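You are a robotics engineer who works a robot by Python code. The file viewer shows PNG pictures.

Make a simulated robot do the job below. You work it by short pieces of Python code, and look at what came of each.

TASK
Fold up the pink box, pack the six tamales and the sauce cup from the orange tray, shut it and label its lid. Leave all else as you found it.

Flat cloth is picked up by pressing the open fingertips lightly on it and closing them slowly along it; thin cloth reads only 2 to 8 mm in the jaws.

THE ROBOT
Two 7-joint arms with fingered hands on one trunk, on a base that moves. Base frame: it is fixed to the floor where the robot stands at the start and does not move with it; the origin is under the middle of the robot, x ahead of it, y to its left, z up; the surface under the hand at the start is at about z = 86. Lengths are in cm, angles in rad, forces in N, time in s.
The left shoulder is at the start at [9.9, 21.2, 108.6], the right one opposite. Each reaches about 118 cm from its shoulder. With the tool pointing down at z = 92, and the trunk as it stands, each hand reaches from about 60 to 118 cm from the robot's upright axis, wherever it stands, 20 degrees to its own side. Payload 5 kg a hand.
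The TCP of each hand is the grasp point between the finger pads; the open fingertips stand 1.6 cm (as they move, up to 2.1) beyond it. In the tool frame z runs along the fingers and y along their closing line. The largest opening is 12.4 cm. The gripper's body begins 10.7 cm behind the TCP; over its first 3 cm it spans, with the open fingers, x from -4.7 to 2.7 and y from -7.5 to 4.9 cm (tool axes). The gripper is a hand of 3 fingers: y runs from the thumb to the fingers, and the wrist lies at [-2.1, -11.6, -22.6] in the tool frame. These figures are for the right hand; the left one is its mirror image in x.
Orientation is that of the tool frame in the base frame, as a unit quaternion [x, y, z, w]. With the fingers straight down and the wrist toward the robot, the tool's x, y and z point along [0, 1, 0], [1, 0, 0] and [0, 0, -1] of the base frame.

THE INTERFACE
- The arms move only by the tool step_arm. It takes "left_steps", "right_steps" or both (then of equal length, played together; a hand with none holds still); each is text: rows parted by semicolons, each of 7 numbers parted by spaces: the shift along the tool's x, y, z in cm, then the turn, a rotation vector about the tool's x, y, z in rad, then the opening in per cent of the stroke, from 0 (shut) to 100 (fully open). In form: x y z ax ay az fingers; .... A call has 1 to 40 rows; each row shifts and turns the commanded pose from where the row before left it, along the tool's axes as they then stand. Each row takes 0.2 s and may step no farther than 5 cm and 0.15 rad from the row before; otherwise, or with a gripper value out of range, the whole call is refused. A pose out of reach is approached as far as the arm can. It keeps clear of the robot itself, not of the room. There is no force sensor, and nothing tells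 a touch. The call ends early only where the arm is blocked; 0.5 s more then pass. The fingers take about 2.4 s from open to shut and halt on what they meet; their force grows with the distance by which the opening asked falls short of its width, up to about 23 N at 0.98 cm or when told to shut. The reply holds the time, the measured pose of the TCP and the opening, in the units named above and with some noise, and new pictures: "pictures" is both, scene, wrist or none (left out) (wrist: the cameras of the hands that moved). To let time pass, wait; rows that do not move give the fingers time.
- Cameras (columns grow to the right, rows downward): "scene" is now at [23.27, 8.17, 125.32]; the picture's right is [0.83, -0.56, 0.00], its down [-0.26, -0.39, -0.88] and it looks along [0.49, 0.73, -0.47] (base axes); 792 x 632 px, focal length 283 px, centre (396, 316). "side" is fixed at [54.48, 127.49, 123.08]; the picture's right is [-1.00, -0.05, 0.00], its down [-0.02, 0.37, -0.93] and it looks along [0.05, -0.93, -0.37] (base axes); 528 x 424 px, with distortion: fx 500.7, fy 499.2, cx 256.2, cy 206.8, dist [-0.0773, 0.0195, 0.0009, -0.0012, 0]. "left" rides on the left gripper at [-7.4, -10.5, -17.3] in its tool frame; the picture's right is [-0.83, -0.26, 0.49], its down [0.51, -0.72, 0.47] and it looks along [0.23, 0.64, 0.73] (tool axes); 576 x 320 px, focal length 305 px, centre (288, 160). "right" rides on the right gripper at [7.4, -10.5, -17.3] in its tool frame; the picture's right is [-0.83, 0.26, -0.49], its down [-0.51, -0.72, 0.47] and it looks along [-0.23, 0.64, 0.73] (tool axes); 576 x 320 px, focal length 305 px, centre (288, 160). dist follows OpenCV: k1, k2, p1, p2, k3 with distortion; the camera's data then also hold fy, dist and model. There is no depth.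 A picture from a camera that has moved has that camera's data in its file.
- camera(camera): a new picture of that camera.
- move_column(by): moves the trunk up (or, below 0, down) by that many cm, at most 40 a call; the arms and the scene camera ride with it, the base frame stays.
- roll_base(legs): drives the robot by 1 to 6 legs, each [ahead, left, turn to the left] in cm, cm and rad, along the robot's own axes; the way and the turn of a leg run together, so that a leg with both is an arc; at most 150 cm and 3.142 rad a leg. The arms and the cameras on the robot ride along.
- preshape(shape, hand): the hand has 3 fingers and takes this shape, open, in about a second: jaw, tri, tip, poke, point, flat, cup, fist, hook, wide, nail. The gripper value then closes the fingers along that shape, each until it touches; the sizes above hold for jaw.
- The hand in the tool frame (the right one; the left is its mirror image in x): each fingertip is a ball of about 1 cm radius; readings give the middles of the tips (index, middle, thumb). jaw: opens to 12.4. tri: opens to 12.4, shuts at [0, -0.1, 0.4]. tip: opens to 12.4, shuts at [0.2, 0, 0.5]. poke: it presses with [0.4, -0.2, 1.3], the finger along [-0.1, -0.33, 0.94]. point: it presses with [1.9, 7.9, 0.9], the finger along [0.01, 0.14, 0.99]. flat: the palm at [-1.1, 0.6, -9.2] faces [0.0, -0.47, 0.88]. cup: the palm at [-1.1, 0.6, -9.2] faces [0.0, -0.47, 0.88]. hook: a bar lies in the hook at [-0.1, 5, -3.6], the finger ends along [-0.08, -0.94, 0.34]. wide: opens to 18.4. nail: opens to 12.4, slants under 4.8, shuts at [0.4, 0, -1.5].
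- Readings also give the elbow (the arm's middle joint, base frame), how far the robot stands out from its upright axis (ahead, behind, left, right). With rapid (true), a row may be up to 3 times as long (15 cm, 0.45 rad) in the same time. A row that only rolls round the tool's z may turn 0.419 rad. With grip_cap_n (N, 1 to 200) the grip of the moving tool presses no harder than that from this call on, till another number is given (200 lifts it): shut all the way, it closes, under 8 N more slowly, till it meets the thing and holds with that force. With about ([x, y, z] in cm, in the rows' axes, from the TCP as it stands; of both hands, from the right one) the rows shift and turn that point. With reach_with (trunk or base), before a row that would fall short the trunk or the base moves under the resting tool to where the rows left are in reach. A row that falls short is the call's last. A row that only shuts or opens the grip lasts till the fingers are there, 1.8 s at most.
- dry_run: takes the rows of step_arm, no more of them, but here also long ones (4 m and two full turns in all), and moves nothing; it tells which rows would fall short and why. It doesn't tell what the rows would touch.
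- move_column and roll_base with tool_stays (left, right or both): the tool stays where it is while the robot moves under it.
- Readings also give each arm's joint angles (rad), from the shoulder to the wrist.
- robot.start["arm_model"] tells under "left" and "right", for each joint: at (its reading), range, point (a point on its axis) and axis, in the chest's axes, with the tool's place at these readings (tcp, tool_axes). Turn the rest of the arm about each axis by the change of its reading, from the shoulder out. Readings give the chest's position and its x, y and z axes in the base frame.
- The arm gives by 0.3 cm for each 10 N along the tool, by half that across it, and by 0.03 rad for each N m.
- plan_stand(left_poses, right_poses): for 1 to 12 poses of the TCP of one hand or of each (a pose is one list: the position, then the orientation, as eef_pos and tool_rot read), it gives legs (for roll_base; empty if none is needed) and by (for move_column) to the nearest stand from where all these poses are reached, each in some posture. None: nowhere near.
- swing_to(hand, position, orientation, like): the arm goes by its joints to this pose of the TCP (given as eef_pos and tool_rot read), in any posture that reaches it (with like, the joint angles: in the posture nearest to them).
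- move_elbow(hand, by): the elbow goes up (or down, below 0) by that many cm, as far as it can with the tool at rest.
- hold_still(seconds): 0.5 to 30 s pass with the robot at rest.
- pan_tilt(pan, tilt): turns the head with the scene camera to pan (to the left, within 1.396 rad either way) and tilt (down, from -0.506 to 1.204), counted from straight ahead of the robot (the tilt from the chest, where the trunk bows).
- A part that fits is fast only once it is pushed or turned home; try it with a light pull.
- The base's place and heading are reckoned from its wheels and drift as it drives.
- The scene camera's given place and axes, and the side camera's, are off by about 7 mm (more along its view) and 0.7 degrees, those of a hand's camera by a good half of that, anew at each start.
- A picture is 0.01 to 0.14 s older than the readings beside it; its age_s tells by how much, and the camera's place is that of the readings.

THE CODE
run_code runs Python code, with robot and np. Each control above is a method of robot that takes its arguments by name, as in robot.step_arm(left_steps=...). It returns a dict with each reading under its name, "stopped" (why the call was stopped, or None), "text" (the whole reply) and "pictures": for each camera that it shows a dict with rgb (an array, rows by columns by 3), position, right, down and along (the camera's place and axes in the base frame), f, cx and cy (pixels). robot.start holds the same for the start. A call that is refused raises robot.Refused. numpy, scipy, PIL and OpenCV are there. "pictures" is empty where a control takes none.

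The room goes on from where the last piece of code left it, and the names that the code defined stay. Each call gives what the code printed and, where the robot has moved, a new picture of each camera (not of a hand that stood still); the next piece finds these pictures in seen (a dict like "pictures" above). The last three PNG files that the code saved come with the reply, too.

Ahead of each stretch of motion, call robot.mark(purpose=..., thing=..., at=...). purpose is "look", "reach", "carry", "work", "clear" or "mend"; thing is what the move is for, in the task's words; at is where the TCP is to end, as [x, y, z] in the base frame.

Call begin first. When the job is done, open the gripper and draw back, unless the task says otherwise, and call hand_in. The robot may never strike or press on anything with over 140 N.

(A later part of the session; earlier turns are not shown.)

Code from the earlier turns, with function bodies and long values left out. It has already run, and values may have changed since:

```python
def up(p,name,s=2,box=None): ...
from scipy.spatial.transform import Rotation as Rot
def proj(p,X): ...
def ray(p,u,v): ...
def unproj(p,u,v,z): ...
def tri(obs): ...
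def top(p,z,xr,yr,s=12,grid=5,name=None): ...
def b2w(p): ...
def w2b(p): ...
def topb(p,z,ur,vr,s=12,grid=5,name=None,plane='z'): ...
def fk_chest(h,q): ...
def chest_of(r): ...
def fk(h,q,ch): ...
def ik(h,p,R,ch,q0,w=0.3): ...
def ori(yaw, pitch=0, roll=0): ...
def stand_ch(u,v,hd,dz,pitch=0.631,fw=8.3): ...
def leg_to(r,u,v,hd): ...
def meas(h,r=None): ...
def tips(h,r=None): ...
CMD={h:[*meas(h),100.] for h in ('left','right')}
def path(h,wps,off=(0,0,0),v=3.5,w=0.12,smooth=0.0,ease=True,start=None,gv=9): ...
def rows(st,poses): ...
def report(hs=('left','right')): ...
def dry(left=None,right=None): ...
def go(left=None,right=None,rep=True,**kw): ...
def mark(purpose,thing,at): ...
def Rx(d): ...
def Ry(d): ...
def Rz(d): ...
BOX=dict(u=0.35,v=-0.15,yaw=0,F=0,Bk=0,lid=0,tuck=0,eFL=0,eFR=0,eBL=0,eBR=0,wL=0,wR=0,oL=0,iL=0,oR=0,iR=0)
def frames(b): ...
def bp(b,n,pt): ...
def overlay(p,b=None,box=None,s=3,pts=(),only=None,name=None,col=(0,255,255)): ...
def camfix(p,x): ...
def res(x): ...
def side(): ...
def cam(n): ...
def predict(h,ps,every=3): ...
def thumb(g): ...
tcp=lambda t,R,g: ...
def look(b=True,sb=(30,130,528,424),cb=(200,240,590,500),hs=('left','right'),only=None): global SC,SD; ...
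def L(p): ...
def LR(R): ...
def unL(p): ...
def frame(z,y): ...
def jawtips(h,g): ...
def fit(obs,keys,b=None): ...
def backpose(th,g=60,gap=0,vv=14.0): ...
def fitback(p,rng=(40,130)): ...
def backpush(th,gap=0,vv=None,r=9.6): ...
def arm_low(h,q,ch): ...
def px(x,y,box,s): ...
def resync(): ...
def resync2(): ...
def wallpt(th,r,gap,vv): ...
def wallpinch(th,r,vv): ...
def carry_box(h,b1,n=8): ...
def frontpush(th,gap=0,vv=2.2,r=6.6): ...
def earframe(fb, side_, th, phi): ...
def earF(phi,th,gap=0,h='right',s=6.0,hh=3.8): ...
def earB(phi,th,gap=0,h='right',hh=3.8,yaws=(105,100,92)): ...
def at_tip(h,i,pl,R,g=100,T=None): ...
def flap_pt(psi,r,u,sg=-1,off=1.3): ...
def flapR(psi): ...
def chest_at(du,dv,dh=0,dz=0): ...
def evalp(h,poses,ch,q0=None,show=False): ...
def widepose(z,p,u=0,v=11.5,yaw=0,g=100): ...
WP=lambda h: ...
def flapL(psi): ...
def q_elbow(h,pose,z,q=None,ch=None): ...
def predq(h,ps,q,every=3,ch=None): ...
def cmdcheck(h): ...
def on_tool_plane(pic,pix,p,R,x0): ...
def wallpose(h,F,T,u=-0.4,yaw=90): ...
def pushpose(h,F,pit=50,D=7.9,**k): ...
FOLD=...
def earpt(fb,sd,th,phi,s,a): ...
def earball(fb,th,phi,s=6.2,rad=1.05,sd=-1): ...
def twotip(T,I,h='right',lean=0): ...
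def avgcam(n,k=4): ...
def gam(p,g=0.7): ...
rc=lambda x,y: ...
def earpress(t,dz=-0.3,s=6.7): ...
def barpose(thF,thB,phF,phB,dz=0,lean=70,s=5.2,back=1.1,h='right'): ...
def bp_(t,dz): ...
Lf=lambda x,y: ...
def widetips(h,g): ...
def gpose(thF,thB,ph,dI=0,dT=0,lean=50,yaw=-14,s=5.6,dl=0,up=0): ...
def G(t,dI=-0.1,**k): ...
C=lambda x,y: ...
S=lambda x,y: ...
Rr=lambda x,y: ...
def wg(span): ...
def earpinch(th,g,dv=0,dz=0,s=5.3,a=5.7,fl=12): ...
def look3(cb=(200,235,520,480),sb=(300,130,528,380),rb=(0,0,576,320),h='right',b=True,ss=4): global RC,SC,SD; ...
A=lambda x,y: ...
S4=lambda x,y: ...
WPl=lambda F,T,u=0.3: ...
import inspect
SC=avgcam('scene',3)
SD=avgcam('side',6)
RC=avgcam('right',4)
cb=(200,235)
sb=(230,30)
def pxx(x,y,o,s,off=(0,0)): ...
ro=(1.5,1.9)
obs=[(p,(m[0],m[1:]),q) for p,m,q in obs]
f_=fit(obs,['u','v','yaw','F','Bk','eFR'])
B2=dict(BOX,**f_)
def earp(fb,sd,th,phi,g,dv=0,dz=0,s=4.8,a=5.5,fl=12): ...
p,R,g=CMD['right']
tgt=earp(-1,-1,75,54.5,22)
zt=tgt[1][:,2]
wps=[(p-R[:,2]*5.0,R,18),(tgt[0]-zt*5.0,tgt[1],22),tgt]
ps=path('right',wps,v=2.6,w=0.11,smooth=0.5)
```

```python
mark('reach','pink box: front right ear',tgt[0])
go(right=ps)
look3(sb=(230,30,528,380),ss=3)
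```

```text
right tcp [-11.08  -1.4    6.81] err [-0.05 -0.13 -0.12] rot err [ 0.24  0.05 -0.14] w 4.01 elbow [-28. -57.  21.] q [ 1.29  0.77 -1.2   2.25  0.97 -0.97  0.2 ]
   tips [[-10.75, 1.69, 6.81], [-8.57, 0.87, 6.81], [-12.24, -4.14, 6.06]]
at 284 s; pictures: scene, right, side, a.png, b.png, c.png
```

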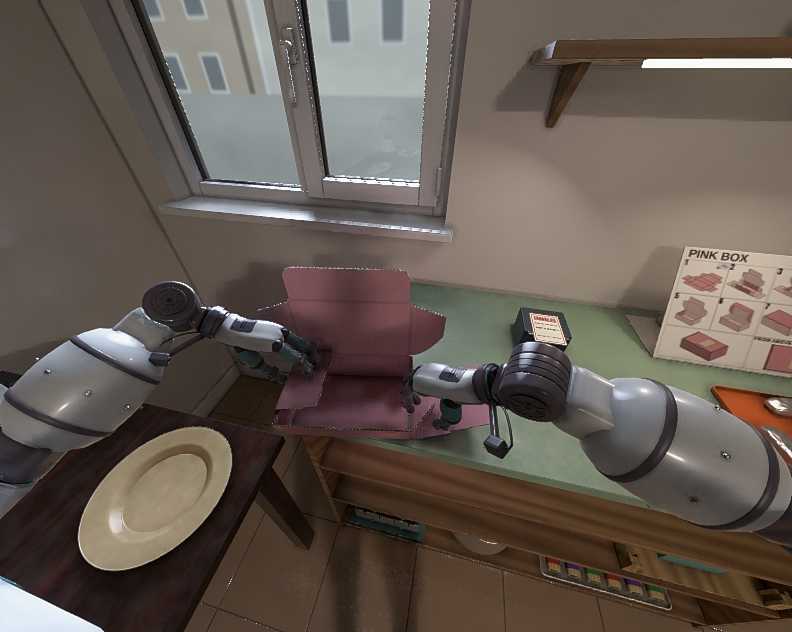

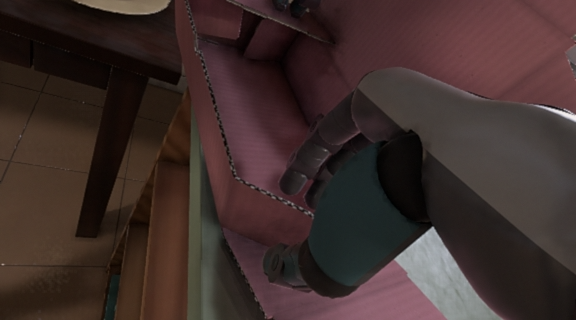

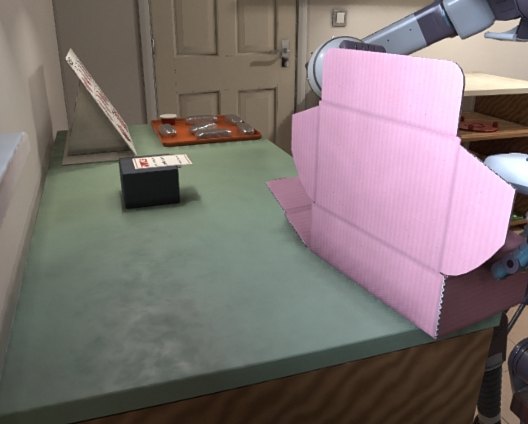

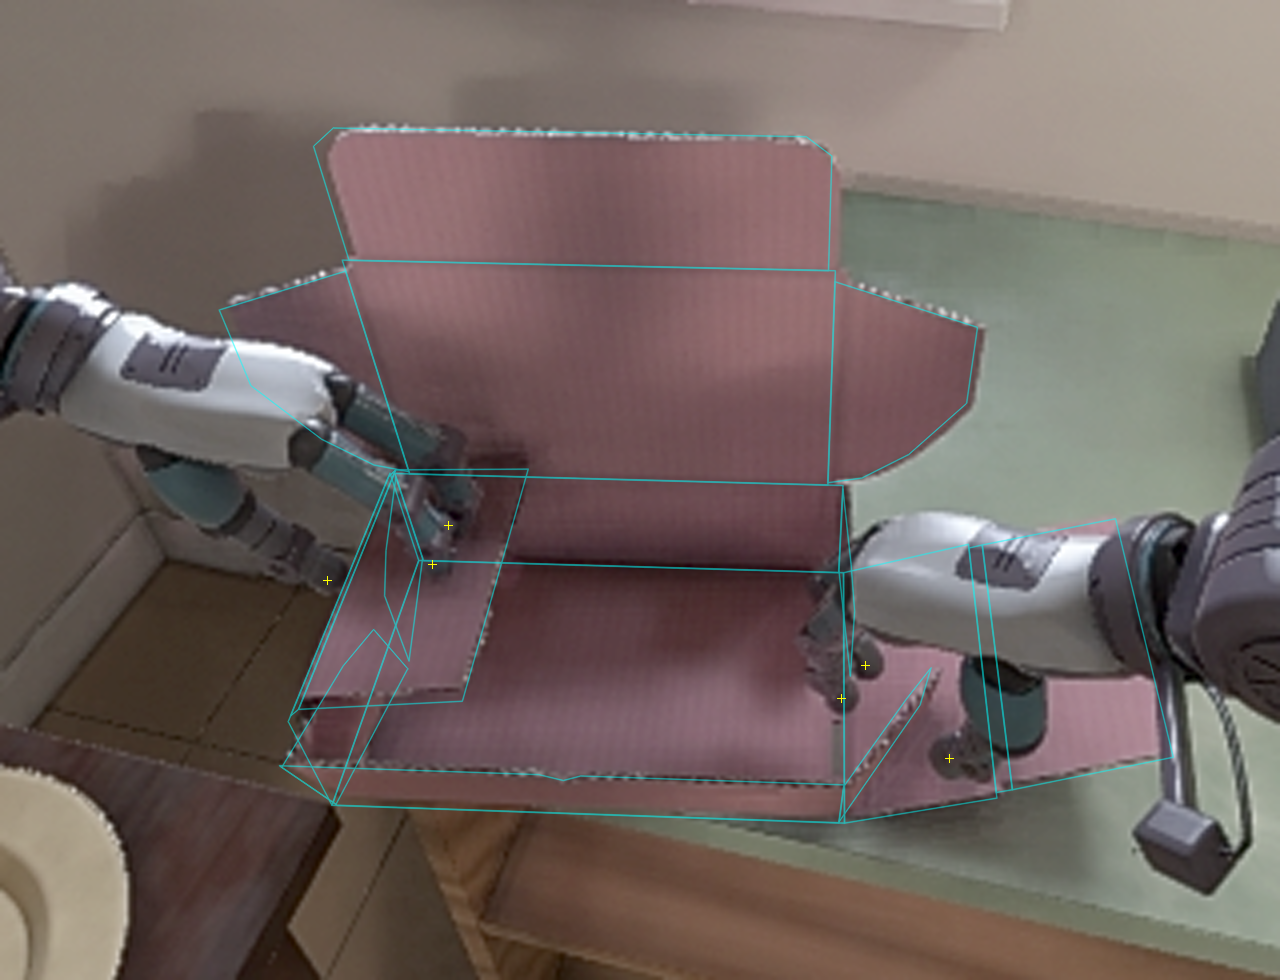

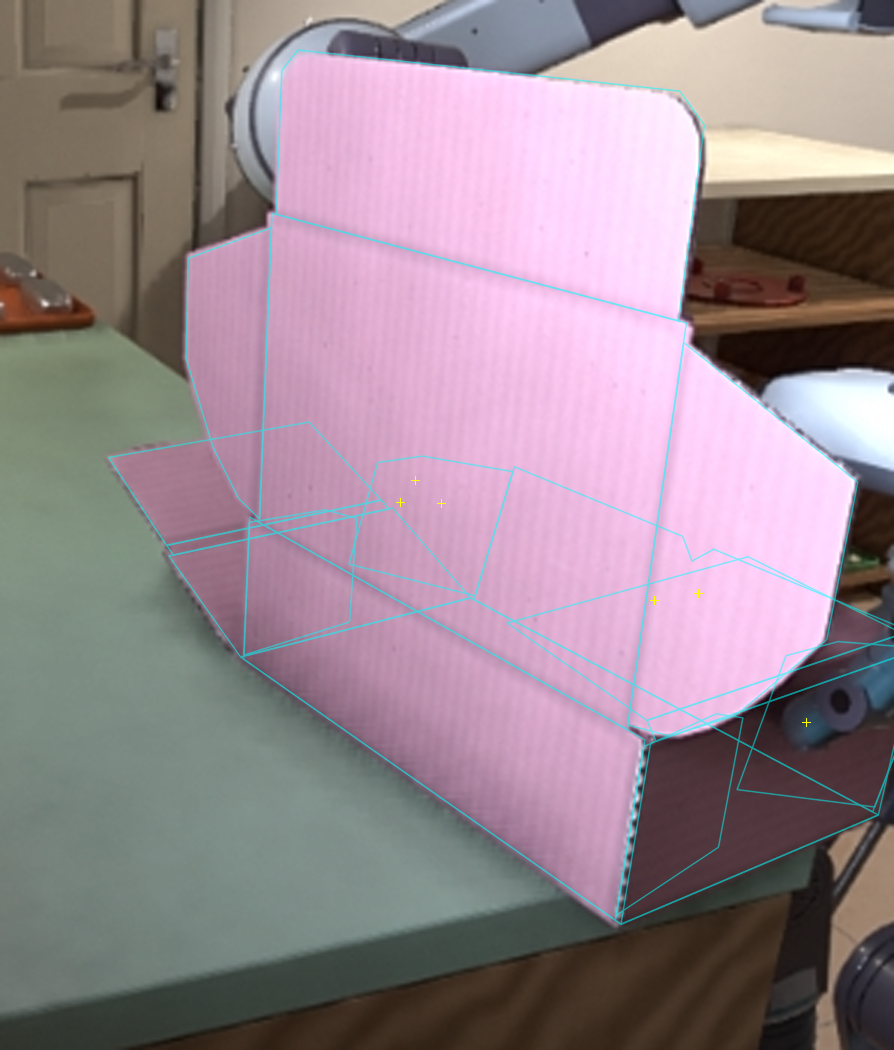

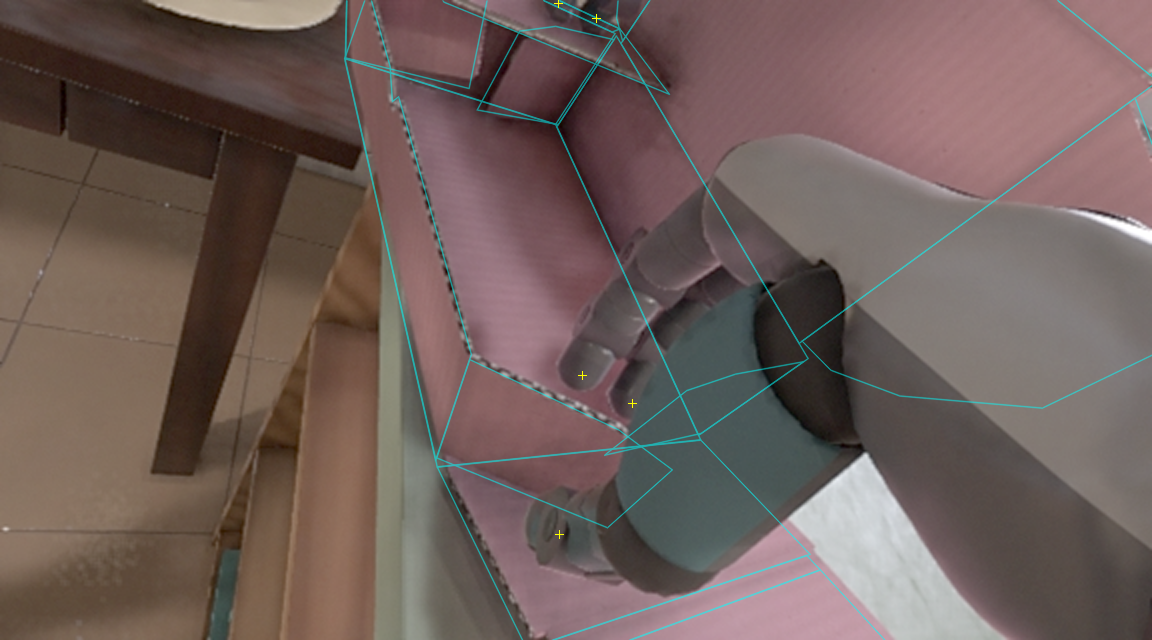

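```python
t0=earp(-1,-1,75,54.5,0)
mark('work','pink box: front wall, by its right ear',earp(-1,-1,91,92,0)[0])
go(right=[list(t0)],rep=False)
wps=[earp(-1,-1,75,ph,0) for ph in (64,74,84,92)]+[earp(-1,-1,78,92,0,dz=-0.1),earp(-1,-1,82,92,0,dz=-0.2)]
ps=path('right',wps,v=1.0,w=0.09)
go(right=ps);report(('left',))
BOX.update(F=82,eFR=92)
look3(sb=(230,30,528,380),ss=3)
```

```text
right tcp [-10.35   1.88   6.93] err [-0.33 -0.16  0.42] rot err [ 0.25 -0.22  0.21] w 0.0 elbow [-19. -49.  24.] q [ 1.5   0.57 -1.31  1.94  1.59 -1.19 -0.55]
   tips [[-11.33, 2.19, 6.51], [-9.1, 2.79, 6.41], [-10.15, 0.67, 6.71]]
left tcp [-10.5   27.47   9.78] err [0.2  0.28 0.89] rot err [-1.16 -0.94  0.44] w 5.22 elbow [-55.  54.  14.] q [ 0.34  0.93  0.16  1.97  1.93 -1.35 -1.08]
   tips [[-10.62, 23.9, 10.69], [-8.23, 24.43, 10.81], [-11.19, 30.64, 7.9]]
at 289 s; pictures: scene, right, side, a.png, b.png, c.png
```

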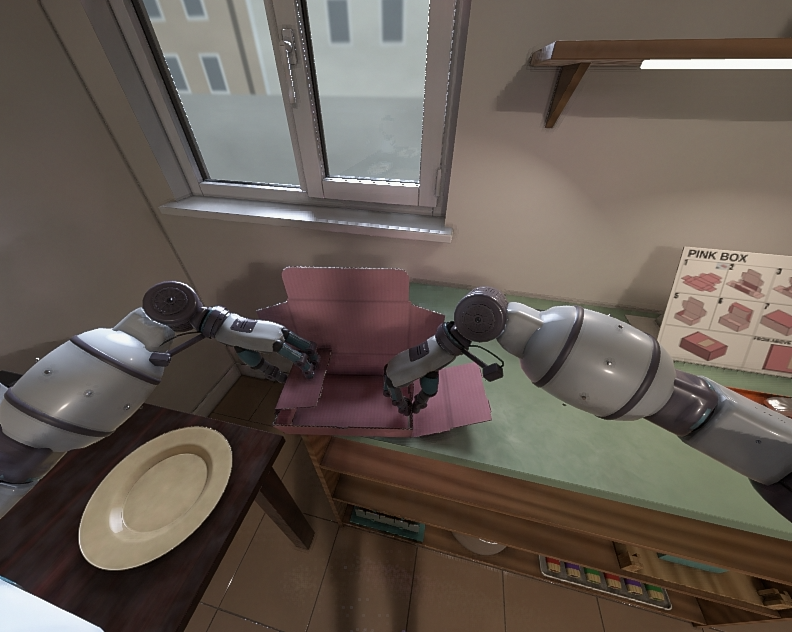

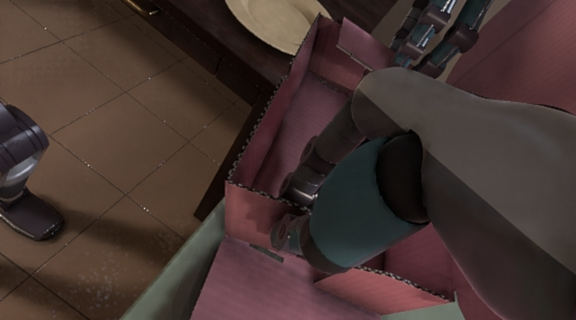

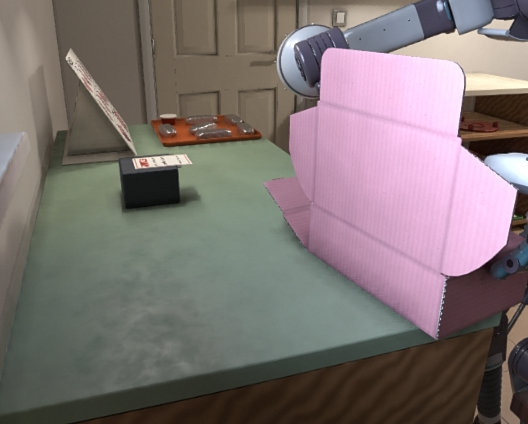

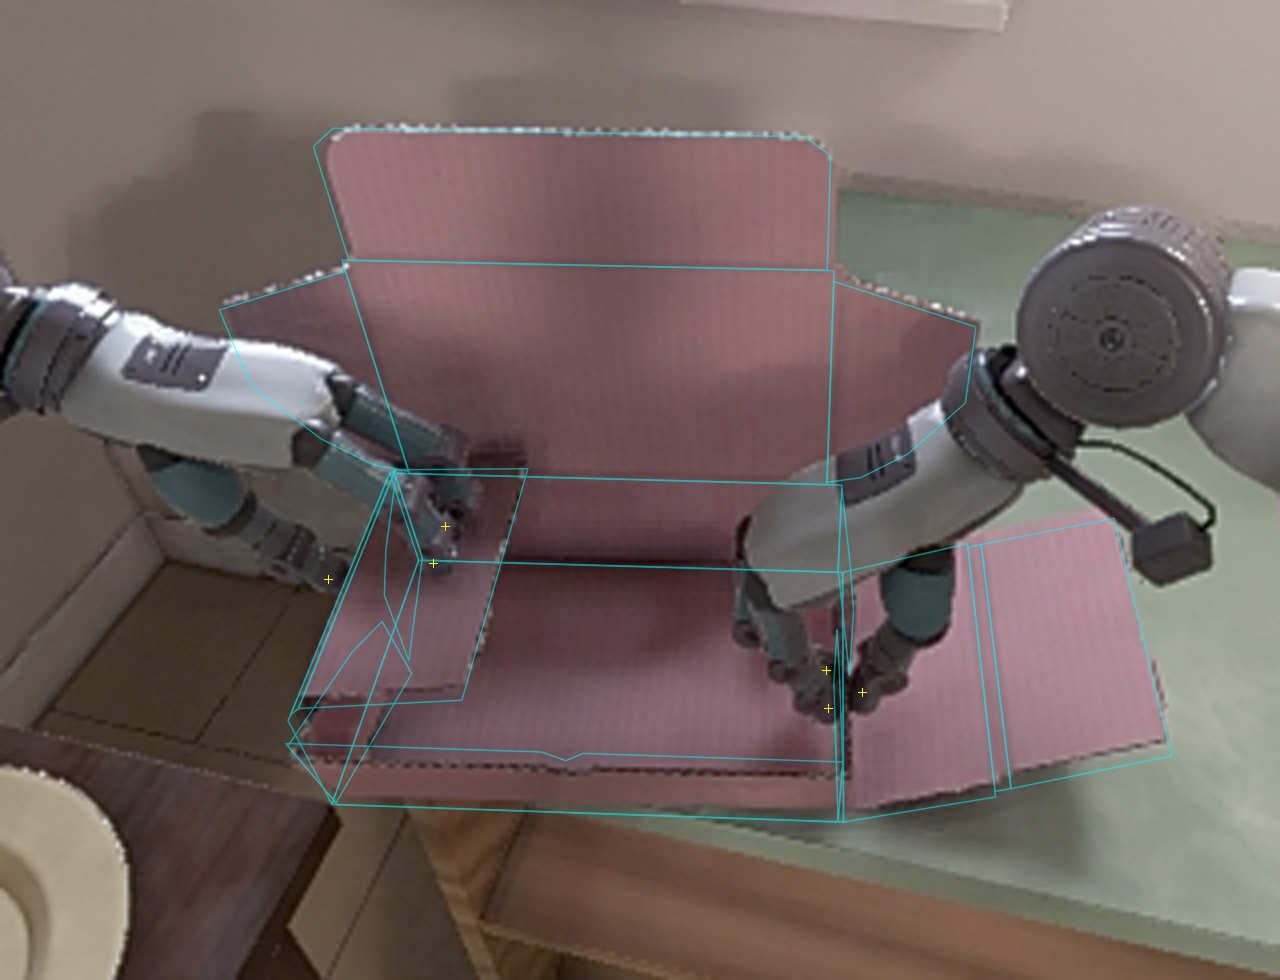

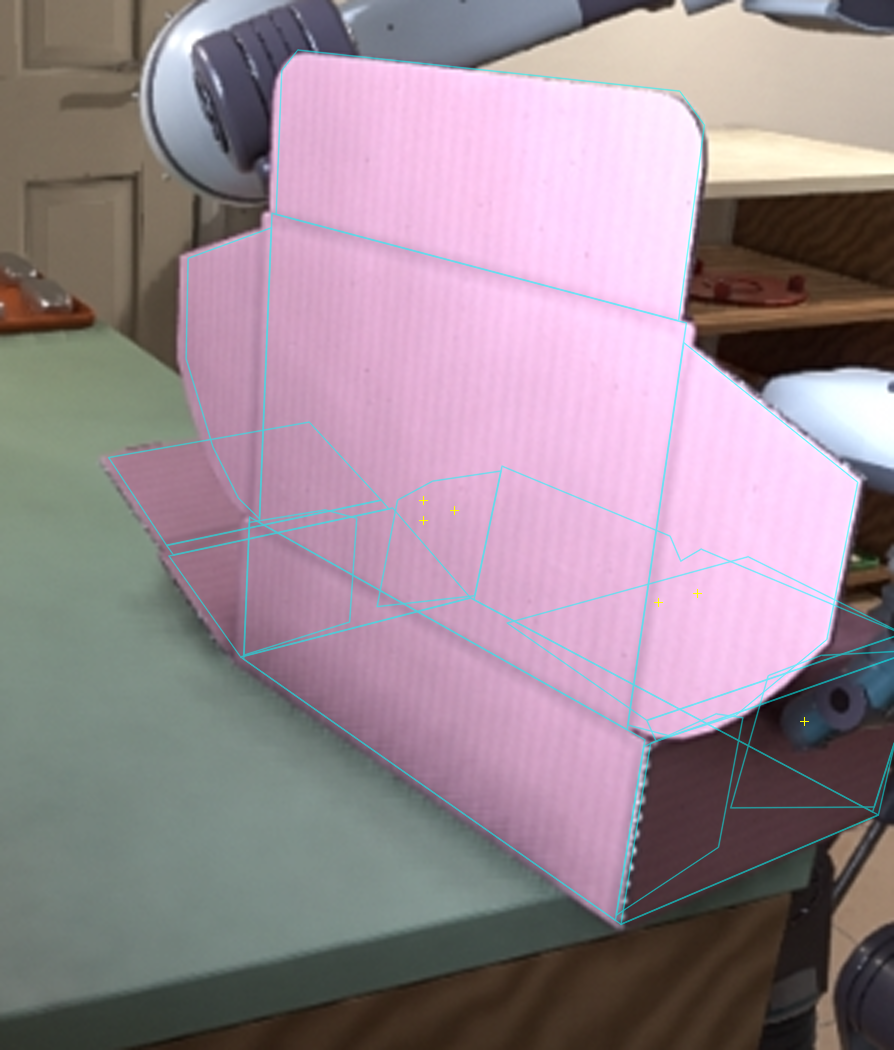

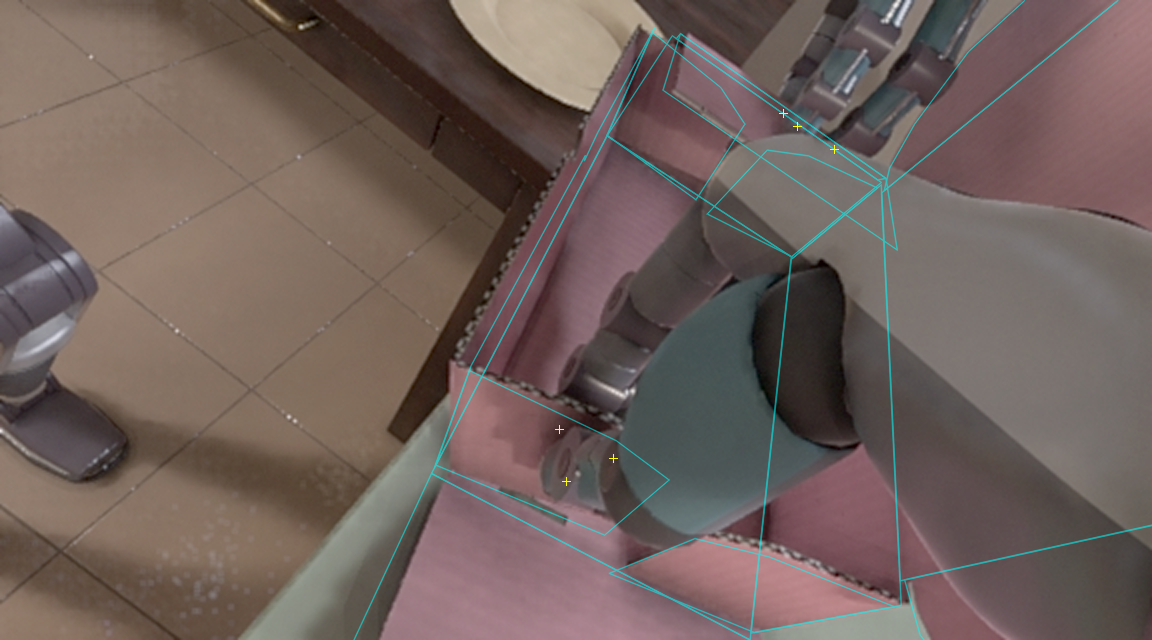

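```python
p,R,g=CMD['left']
tp=p+np.array([0,0,0.7])+R[:,1]*0.2
mark('mend','pink box: left inner wall',tp)
go(left=path('left',[(p+R[:,1]*0.2+[0,0,0.15],R,g-3.3),(tp,R,g-3.3)],v=0.25,gv=2,ease=False)+[[tp,R,g-3.3]]);report(('right',))
look3(sb=(230,30,528,380),ss=3)
```

```text
left tcp [-10.57  27.11   9.7 ] err [0.09 0.1  0.03] rot err [0.1  0.09 0.09] w 4.7 elbow [-54.  55.  15.] q [ 0.35  0.94  0.14  1.98  1.91 -1.35 -1.06]
   tips [[-10.64, 23.98, 10.38], [-8.33, 24.34, 10.63], [-11.1, 29.99, 8.18]]
right tcp [-10.03   2.26   6.66] err [-0.01  0.22  0.15] rot err [0.03 0.02 0.11] w 0.0 elbow [-19. -50.  24.] q [ 1.5   0.56 -1.31  1.94  1.59 -1.18 -0.55]
   tips [[-11.26, 2.44, 6.3], [-8.71, 3.3, 6.05], [-9.72, 1.13, 6.36]]
at 291 s; pictures: scene, right, left, side, a.png, b.png, c.png
```

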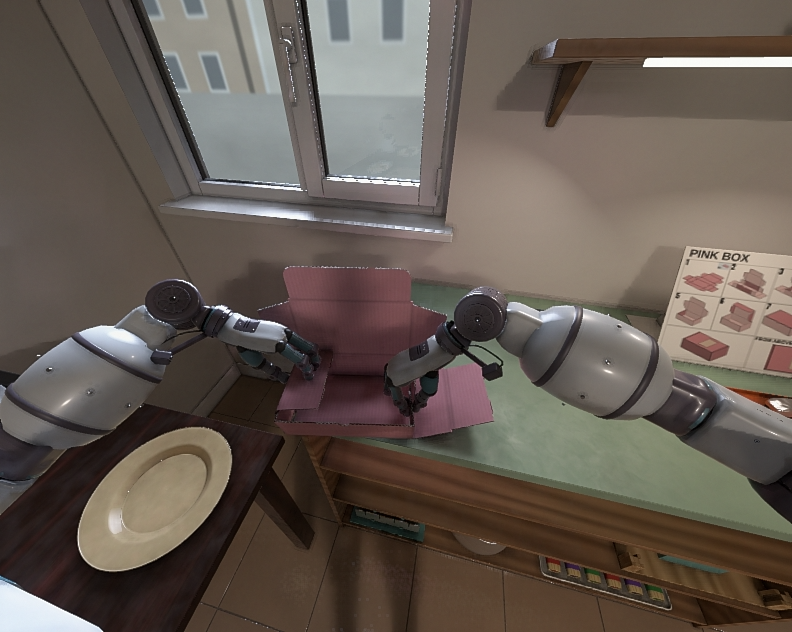

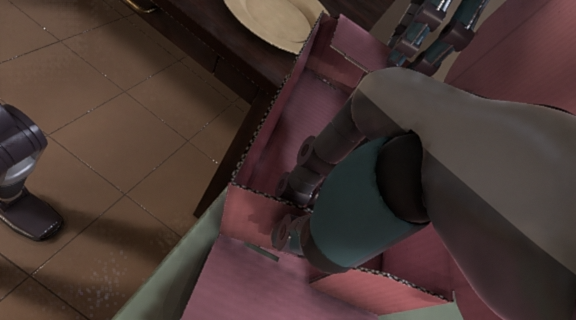

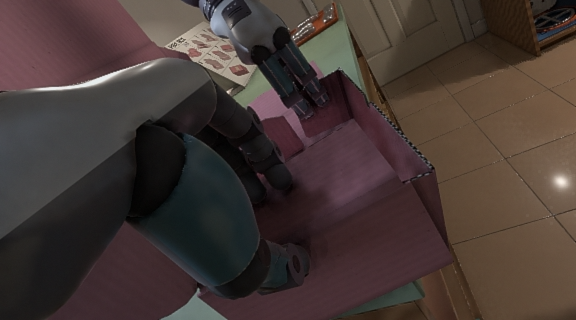

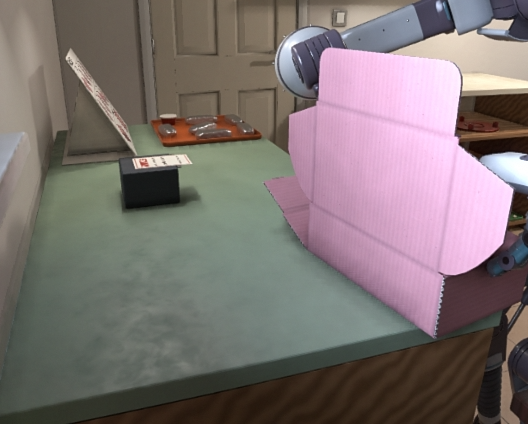

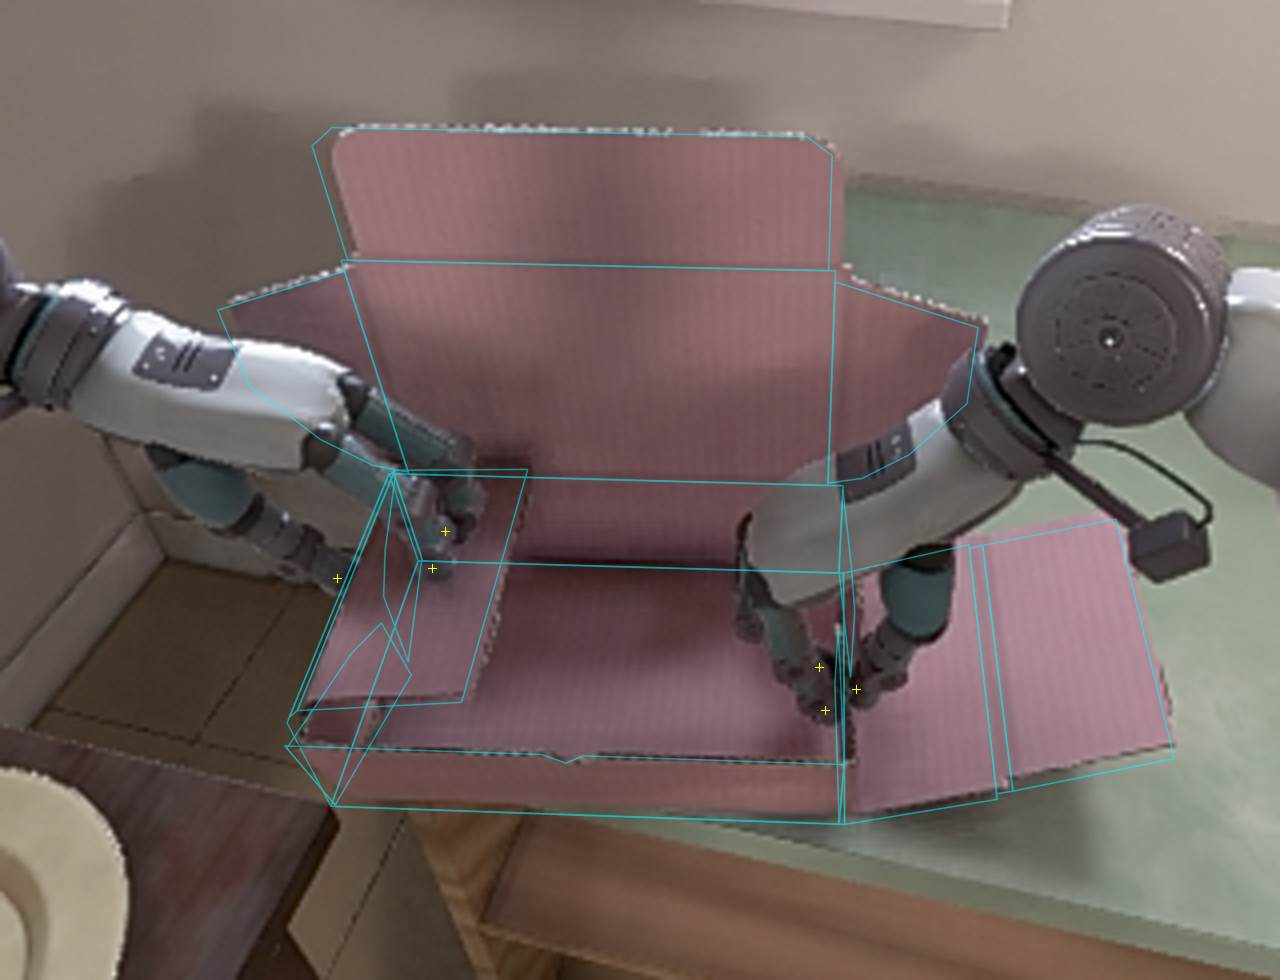

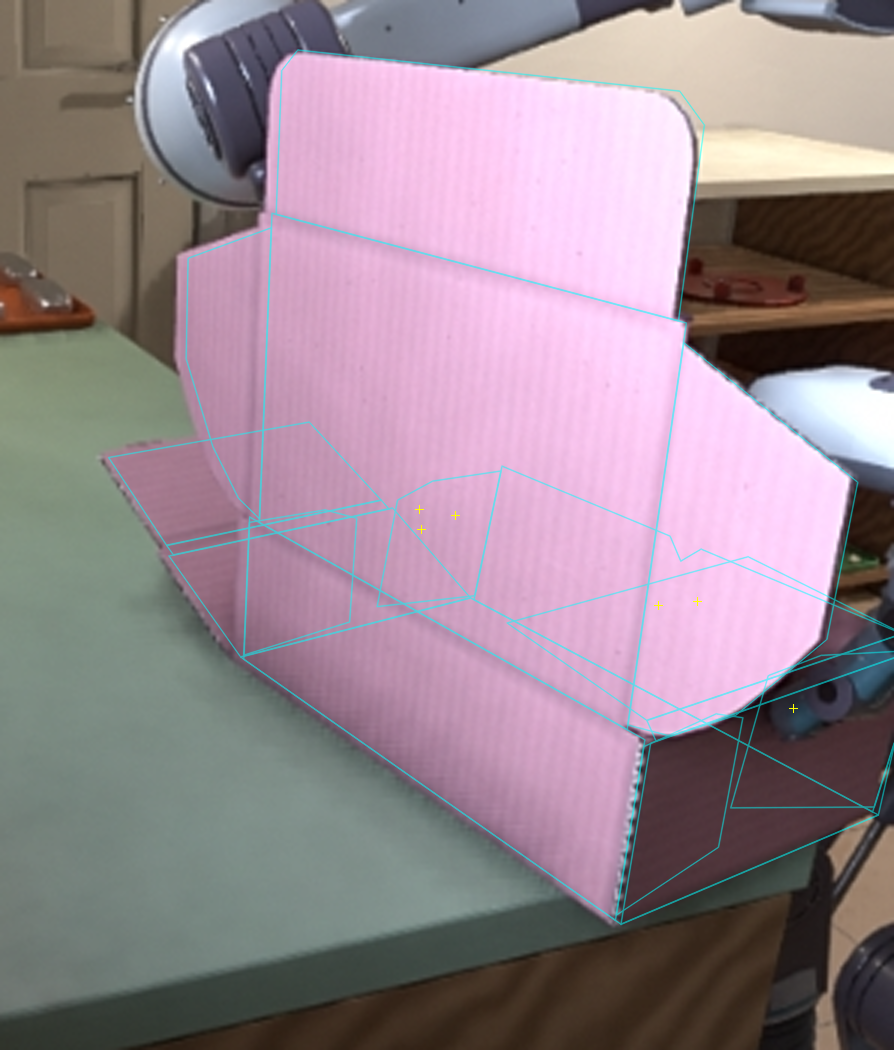

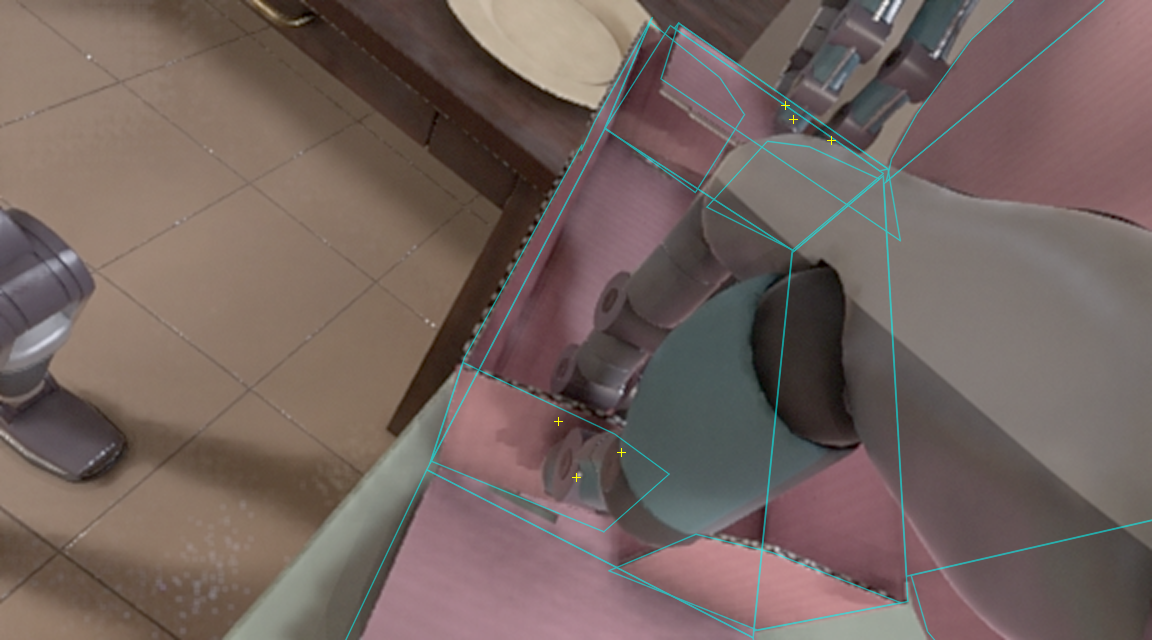

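```python
so=(2.6,0.3)
obs=[(SC,('F',(-8.3,-13.45)),pxx(853,762,cb,4,so)),(SC,('F',(-8.3,13.45)),pxx(300,745,cb,4,so)),
(RC,('F',(-8.3,-13.45)),pxx(463,366,(0,0),2,ro)),(RC,('Bk',(8.1,-13.45)),pxx(908,603,(0,0),2,ro)),(RC,('F',(-8.3,13.45)),pxx(648,22,(0,0),2,ro)),
(SD,('floor',(8.3,13.75)),pxx(617,920,sb,3)),(SD,('lid',(16,-12.55)),pxx(262,213,sb,3)),(SD,('lid',(16,12.55)),pxx(685,322,sb,3)),(SD,('Bk',(0,-13.45)),pxx(238,655,sb,3))]
f_=fit(obs,['u','v','yaw','F','Bk']);BOX.update(f_)
def rot_about(pose,o,ax,deg):
    Q=Rot.from_rotvec(np.array(ax,float)/np.linalg.norm(ax)*np.radians(deg)).as_matrix();return [o+Q@(pose[0]-o),Q@pose[1],pose[2]]
o=L((-8.2,0,0.15));ax=LR(np.eye(3))[:,1]
dth=91-BOX['F']
wps=[rot_about(CMD['right'],o,ax,dth*k/3) for k in (1,2,3)]
for k,w_ in enumerate(wps): w_[0]=w_[0]+[0,0,-0.04*(k+1)]
ps=path('right',wps,v=0.6,w=0.06);predict('right',ps)
mark('work','pink box: front wall upright',wps[-1][0])
go(right=ps);report(('left',))
BOX['F']=91
look3(sb=(230,30,528,380),ss=3)
print([unL(t).round(2) for t in tips('left')])
```

```text
{'u': -8.7, 'v': 15.7, 'yaw': 12.5, 'F': 81.5, 'Bk': 89.6} res 2.6
0 [-9.9  2.1  6.4] [ 1.5   0.56 -1.31  1.92  1.6  -1.19 -0.56] e 0.00 m 0.59 bulb,elb,wr [ -7. -21.  27.] [-19. -49.  24.] [-3. -8. 29.]
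3 [-9.2  2.2  5.8] [ 1.5   0.52 -1.3   1.81  1.71 -1.26 -0.59] e 0.00 m 0.70 bulb,elb,wr [ -4. -20.  26.] [-18. -47.  24.] [ 0. -7. 27.]
4 [-9.   2.3  5.7] [ 1.5   0.51 -1.3   1.79  1.73 -1.27 -0.59] e 0.00 m 0.72 bulb,elb,wr [ -4. -20.  26.] [-18. -47.  24.] [ 1. -7. 27.]
right tcp [-8.93  2.18  5.71] err [ 0.11 -0.07  0.06] rot err [ 0.07  0.38 -0.08] w 0.0 elbow [-17. -47.  24.] q [ 1.5   0.51 -1.31  1.79  1.74 -1.26 -0.59]
   tips [[-10.0, 2.43, 5.44], [-7.74, 3.19, 4.85], [-8.65, 0.98, 5.36]]
left tcp [-10.39  27.07   9.59] err [ 0.27  0.06 -0.08] rot err [-0.05 -0.02  0.14] w 4.88 elbow [-55.  55.  15.] q [ 0.35  0.94  0.14  1.98  1.91 -1.35 -1.06]
   tips [[-10.45, 23.76, 10.52], [-8.12, 24.22, 10.55], [-11.06, 30.13, 8.04]]
[array([ 0.04,  8.21, 10.52]), array([ 2.41,  8.15, 10.55]), array([ 0.83, 14.56,  8.04])]
at 292 s; pictures: scene, right, side, a.png, b.png, c.png
```

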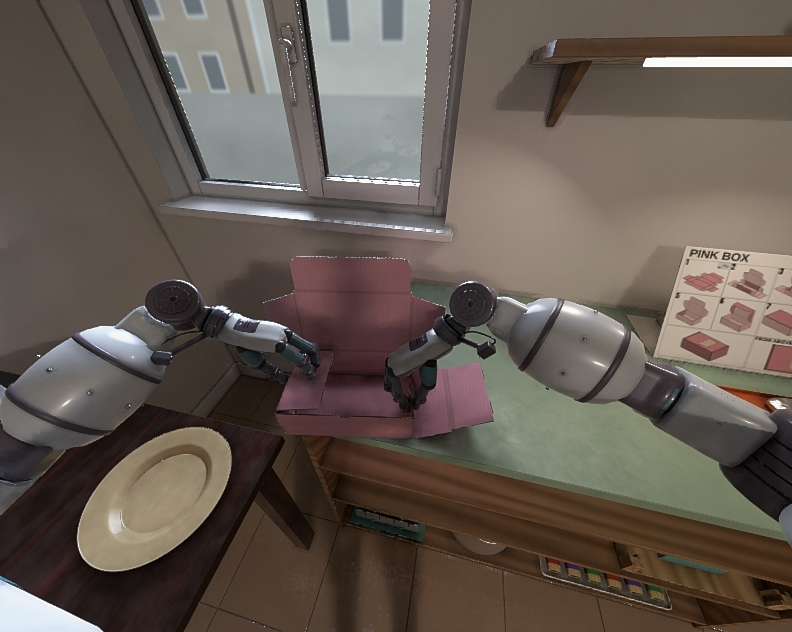

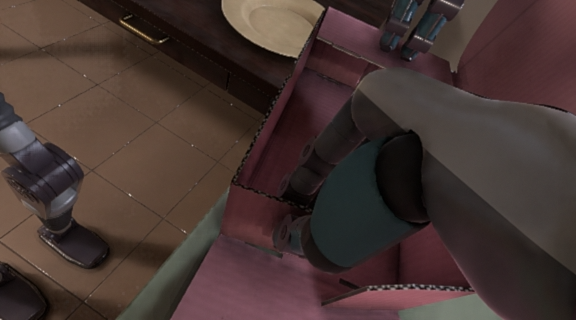

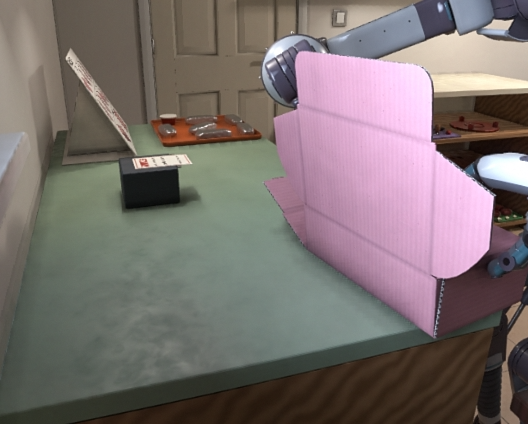

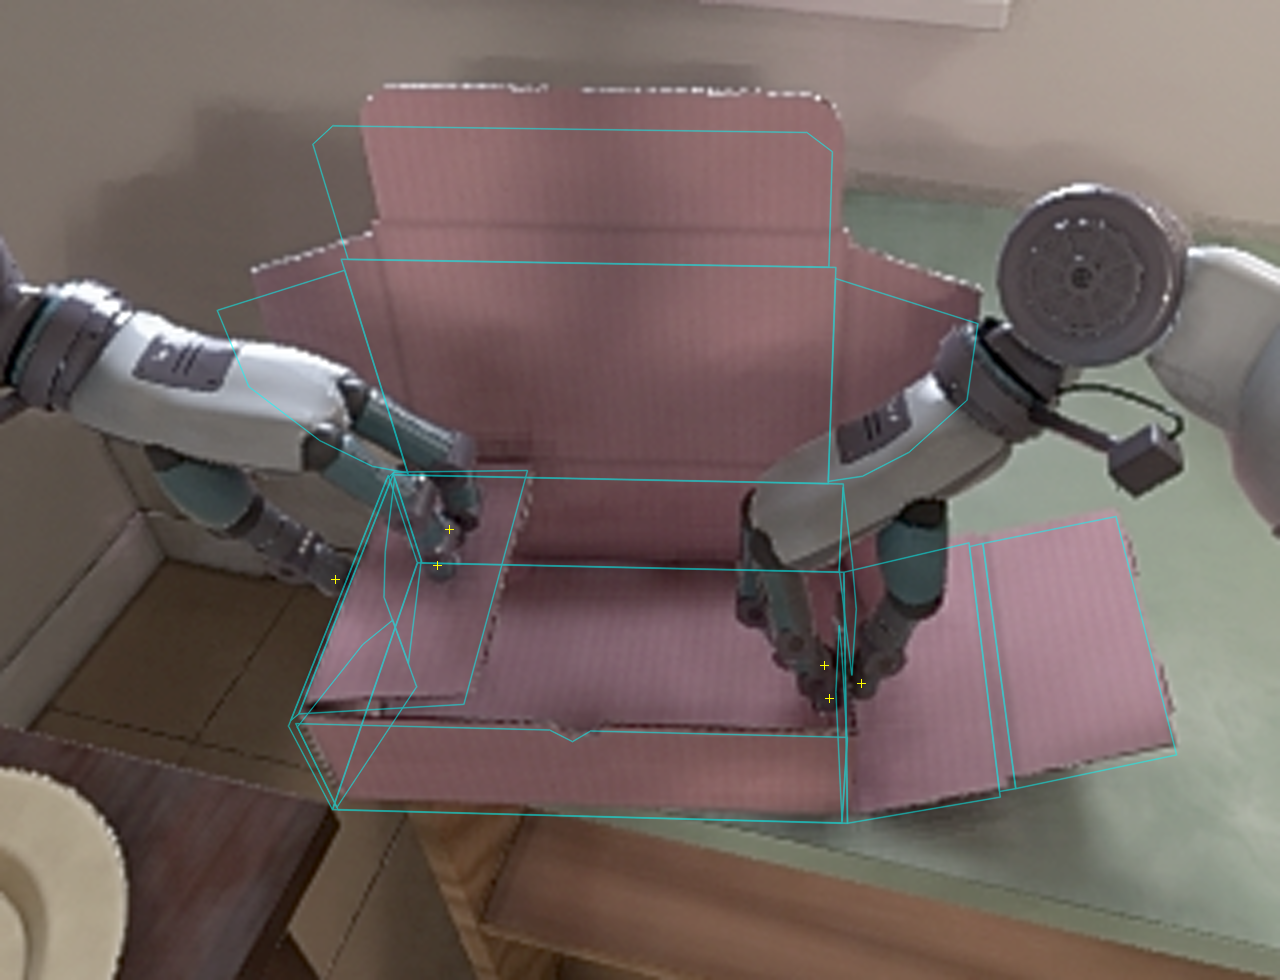

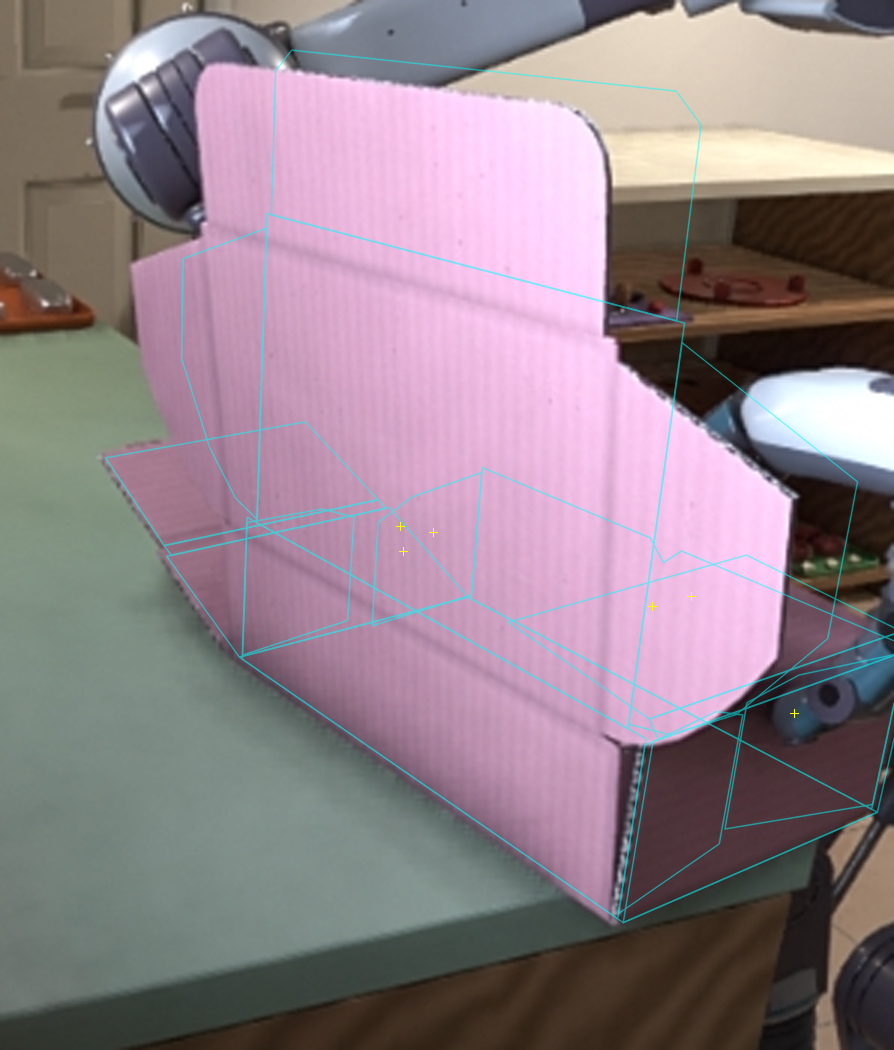

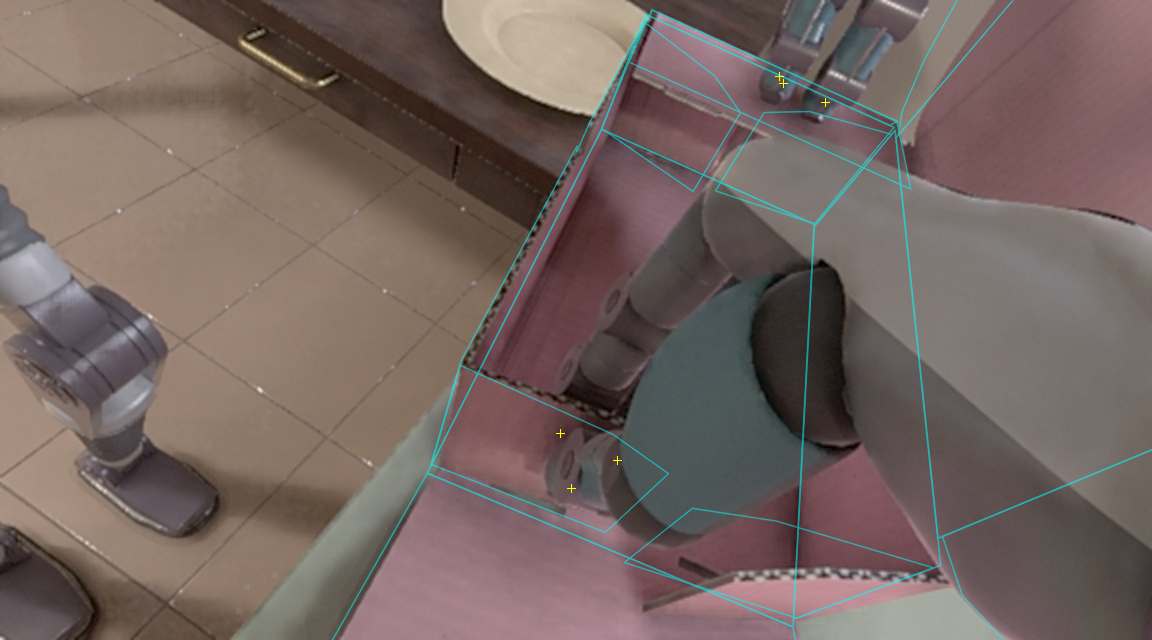

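```python
obs=[(SC,('F',(-8.3,-13.45)),pxx(856,733,cb,4,so)),(SC,('F',(-8.3,13.45)),pxx(305,718,cb,4,so)),
(RC,('F',(-8.3,-13.45)),pxx(466,366,(0,0),2,ro)),(RC,('F',(-8.3,13.45)),pxx(655,15,(0,0),2,ro)),
(SD,('floor',(8.3,13.75)),pxx(615,920,sb,3)),(SD,('lid',(16,-12.55)),pxx(203,222,sb,3)),(SD,('lid',(16,12.55)),pxx(616,340,sb,3)),(SD,('Bk',(0,-13.45)),pxx(236,655,sb,3)),(SD,('Bk',(8.3,13.45)),pxx(621,745,sb,3))]
f_=fit(obs,['u','v','yaw','F','Bk','lid']);BOX.update(f_)
SD2=avgcam('side',3);LC=avgcam('left',3);RC=avgcam('right',3)
overlay(gam(SD2,0.7),BOX,(300,30,528,380),4,name='a.png',only=['Bk','lid','tuck','oL','wL'])
overlay(gam(LC,0.6),None,(150,40,520,320),3,name='b.png')
overlay(gam(RC,0.5),None,(280,0,500,130),6,name='c.png')
print([unL(t).round(2) for t in tips('left')]);print(FOLD)
```

```text
{'u': -8.5, 'v': 15.7, 'yaw': 12.4, 'F': 90.4, 'Bk': 83.2, 'lid': -1.5} res 3.5
[array([-0.21,  8.25, 10.52]), array([ 2.16,  8.2 , 10.55]), array([ 0.56, 14.6 ,  8.04])]
[((3.8, 13.6), (-1.3, 7.5)), ((5.2, 12.1), (-1.3, 7.3)), ((5.8, 10.3), (-1.3, 7.0)), ((5.9, 8.1), (-1.3, 6.0)), ((5.35, 6.0), (-1.3, 5.0)), ((3.8, 4.15), (-1.3, 4.15)), ((2.1, 3.4), (-1.3, 3.4))]
at 292 s; pictures: a.png, b.png, c.png
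```

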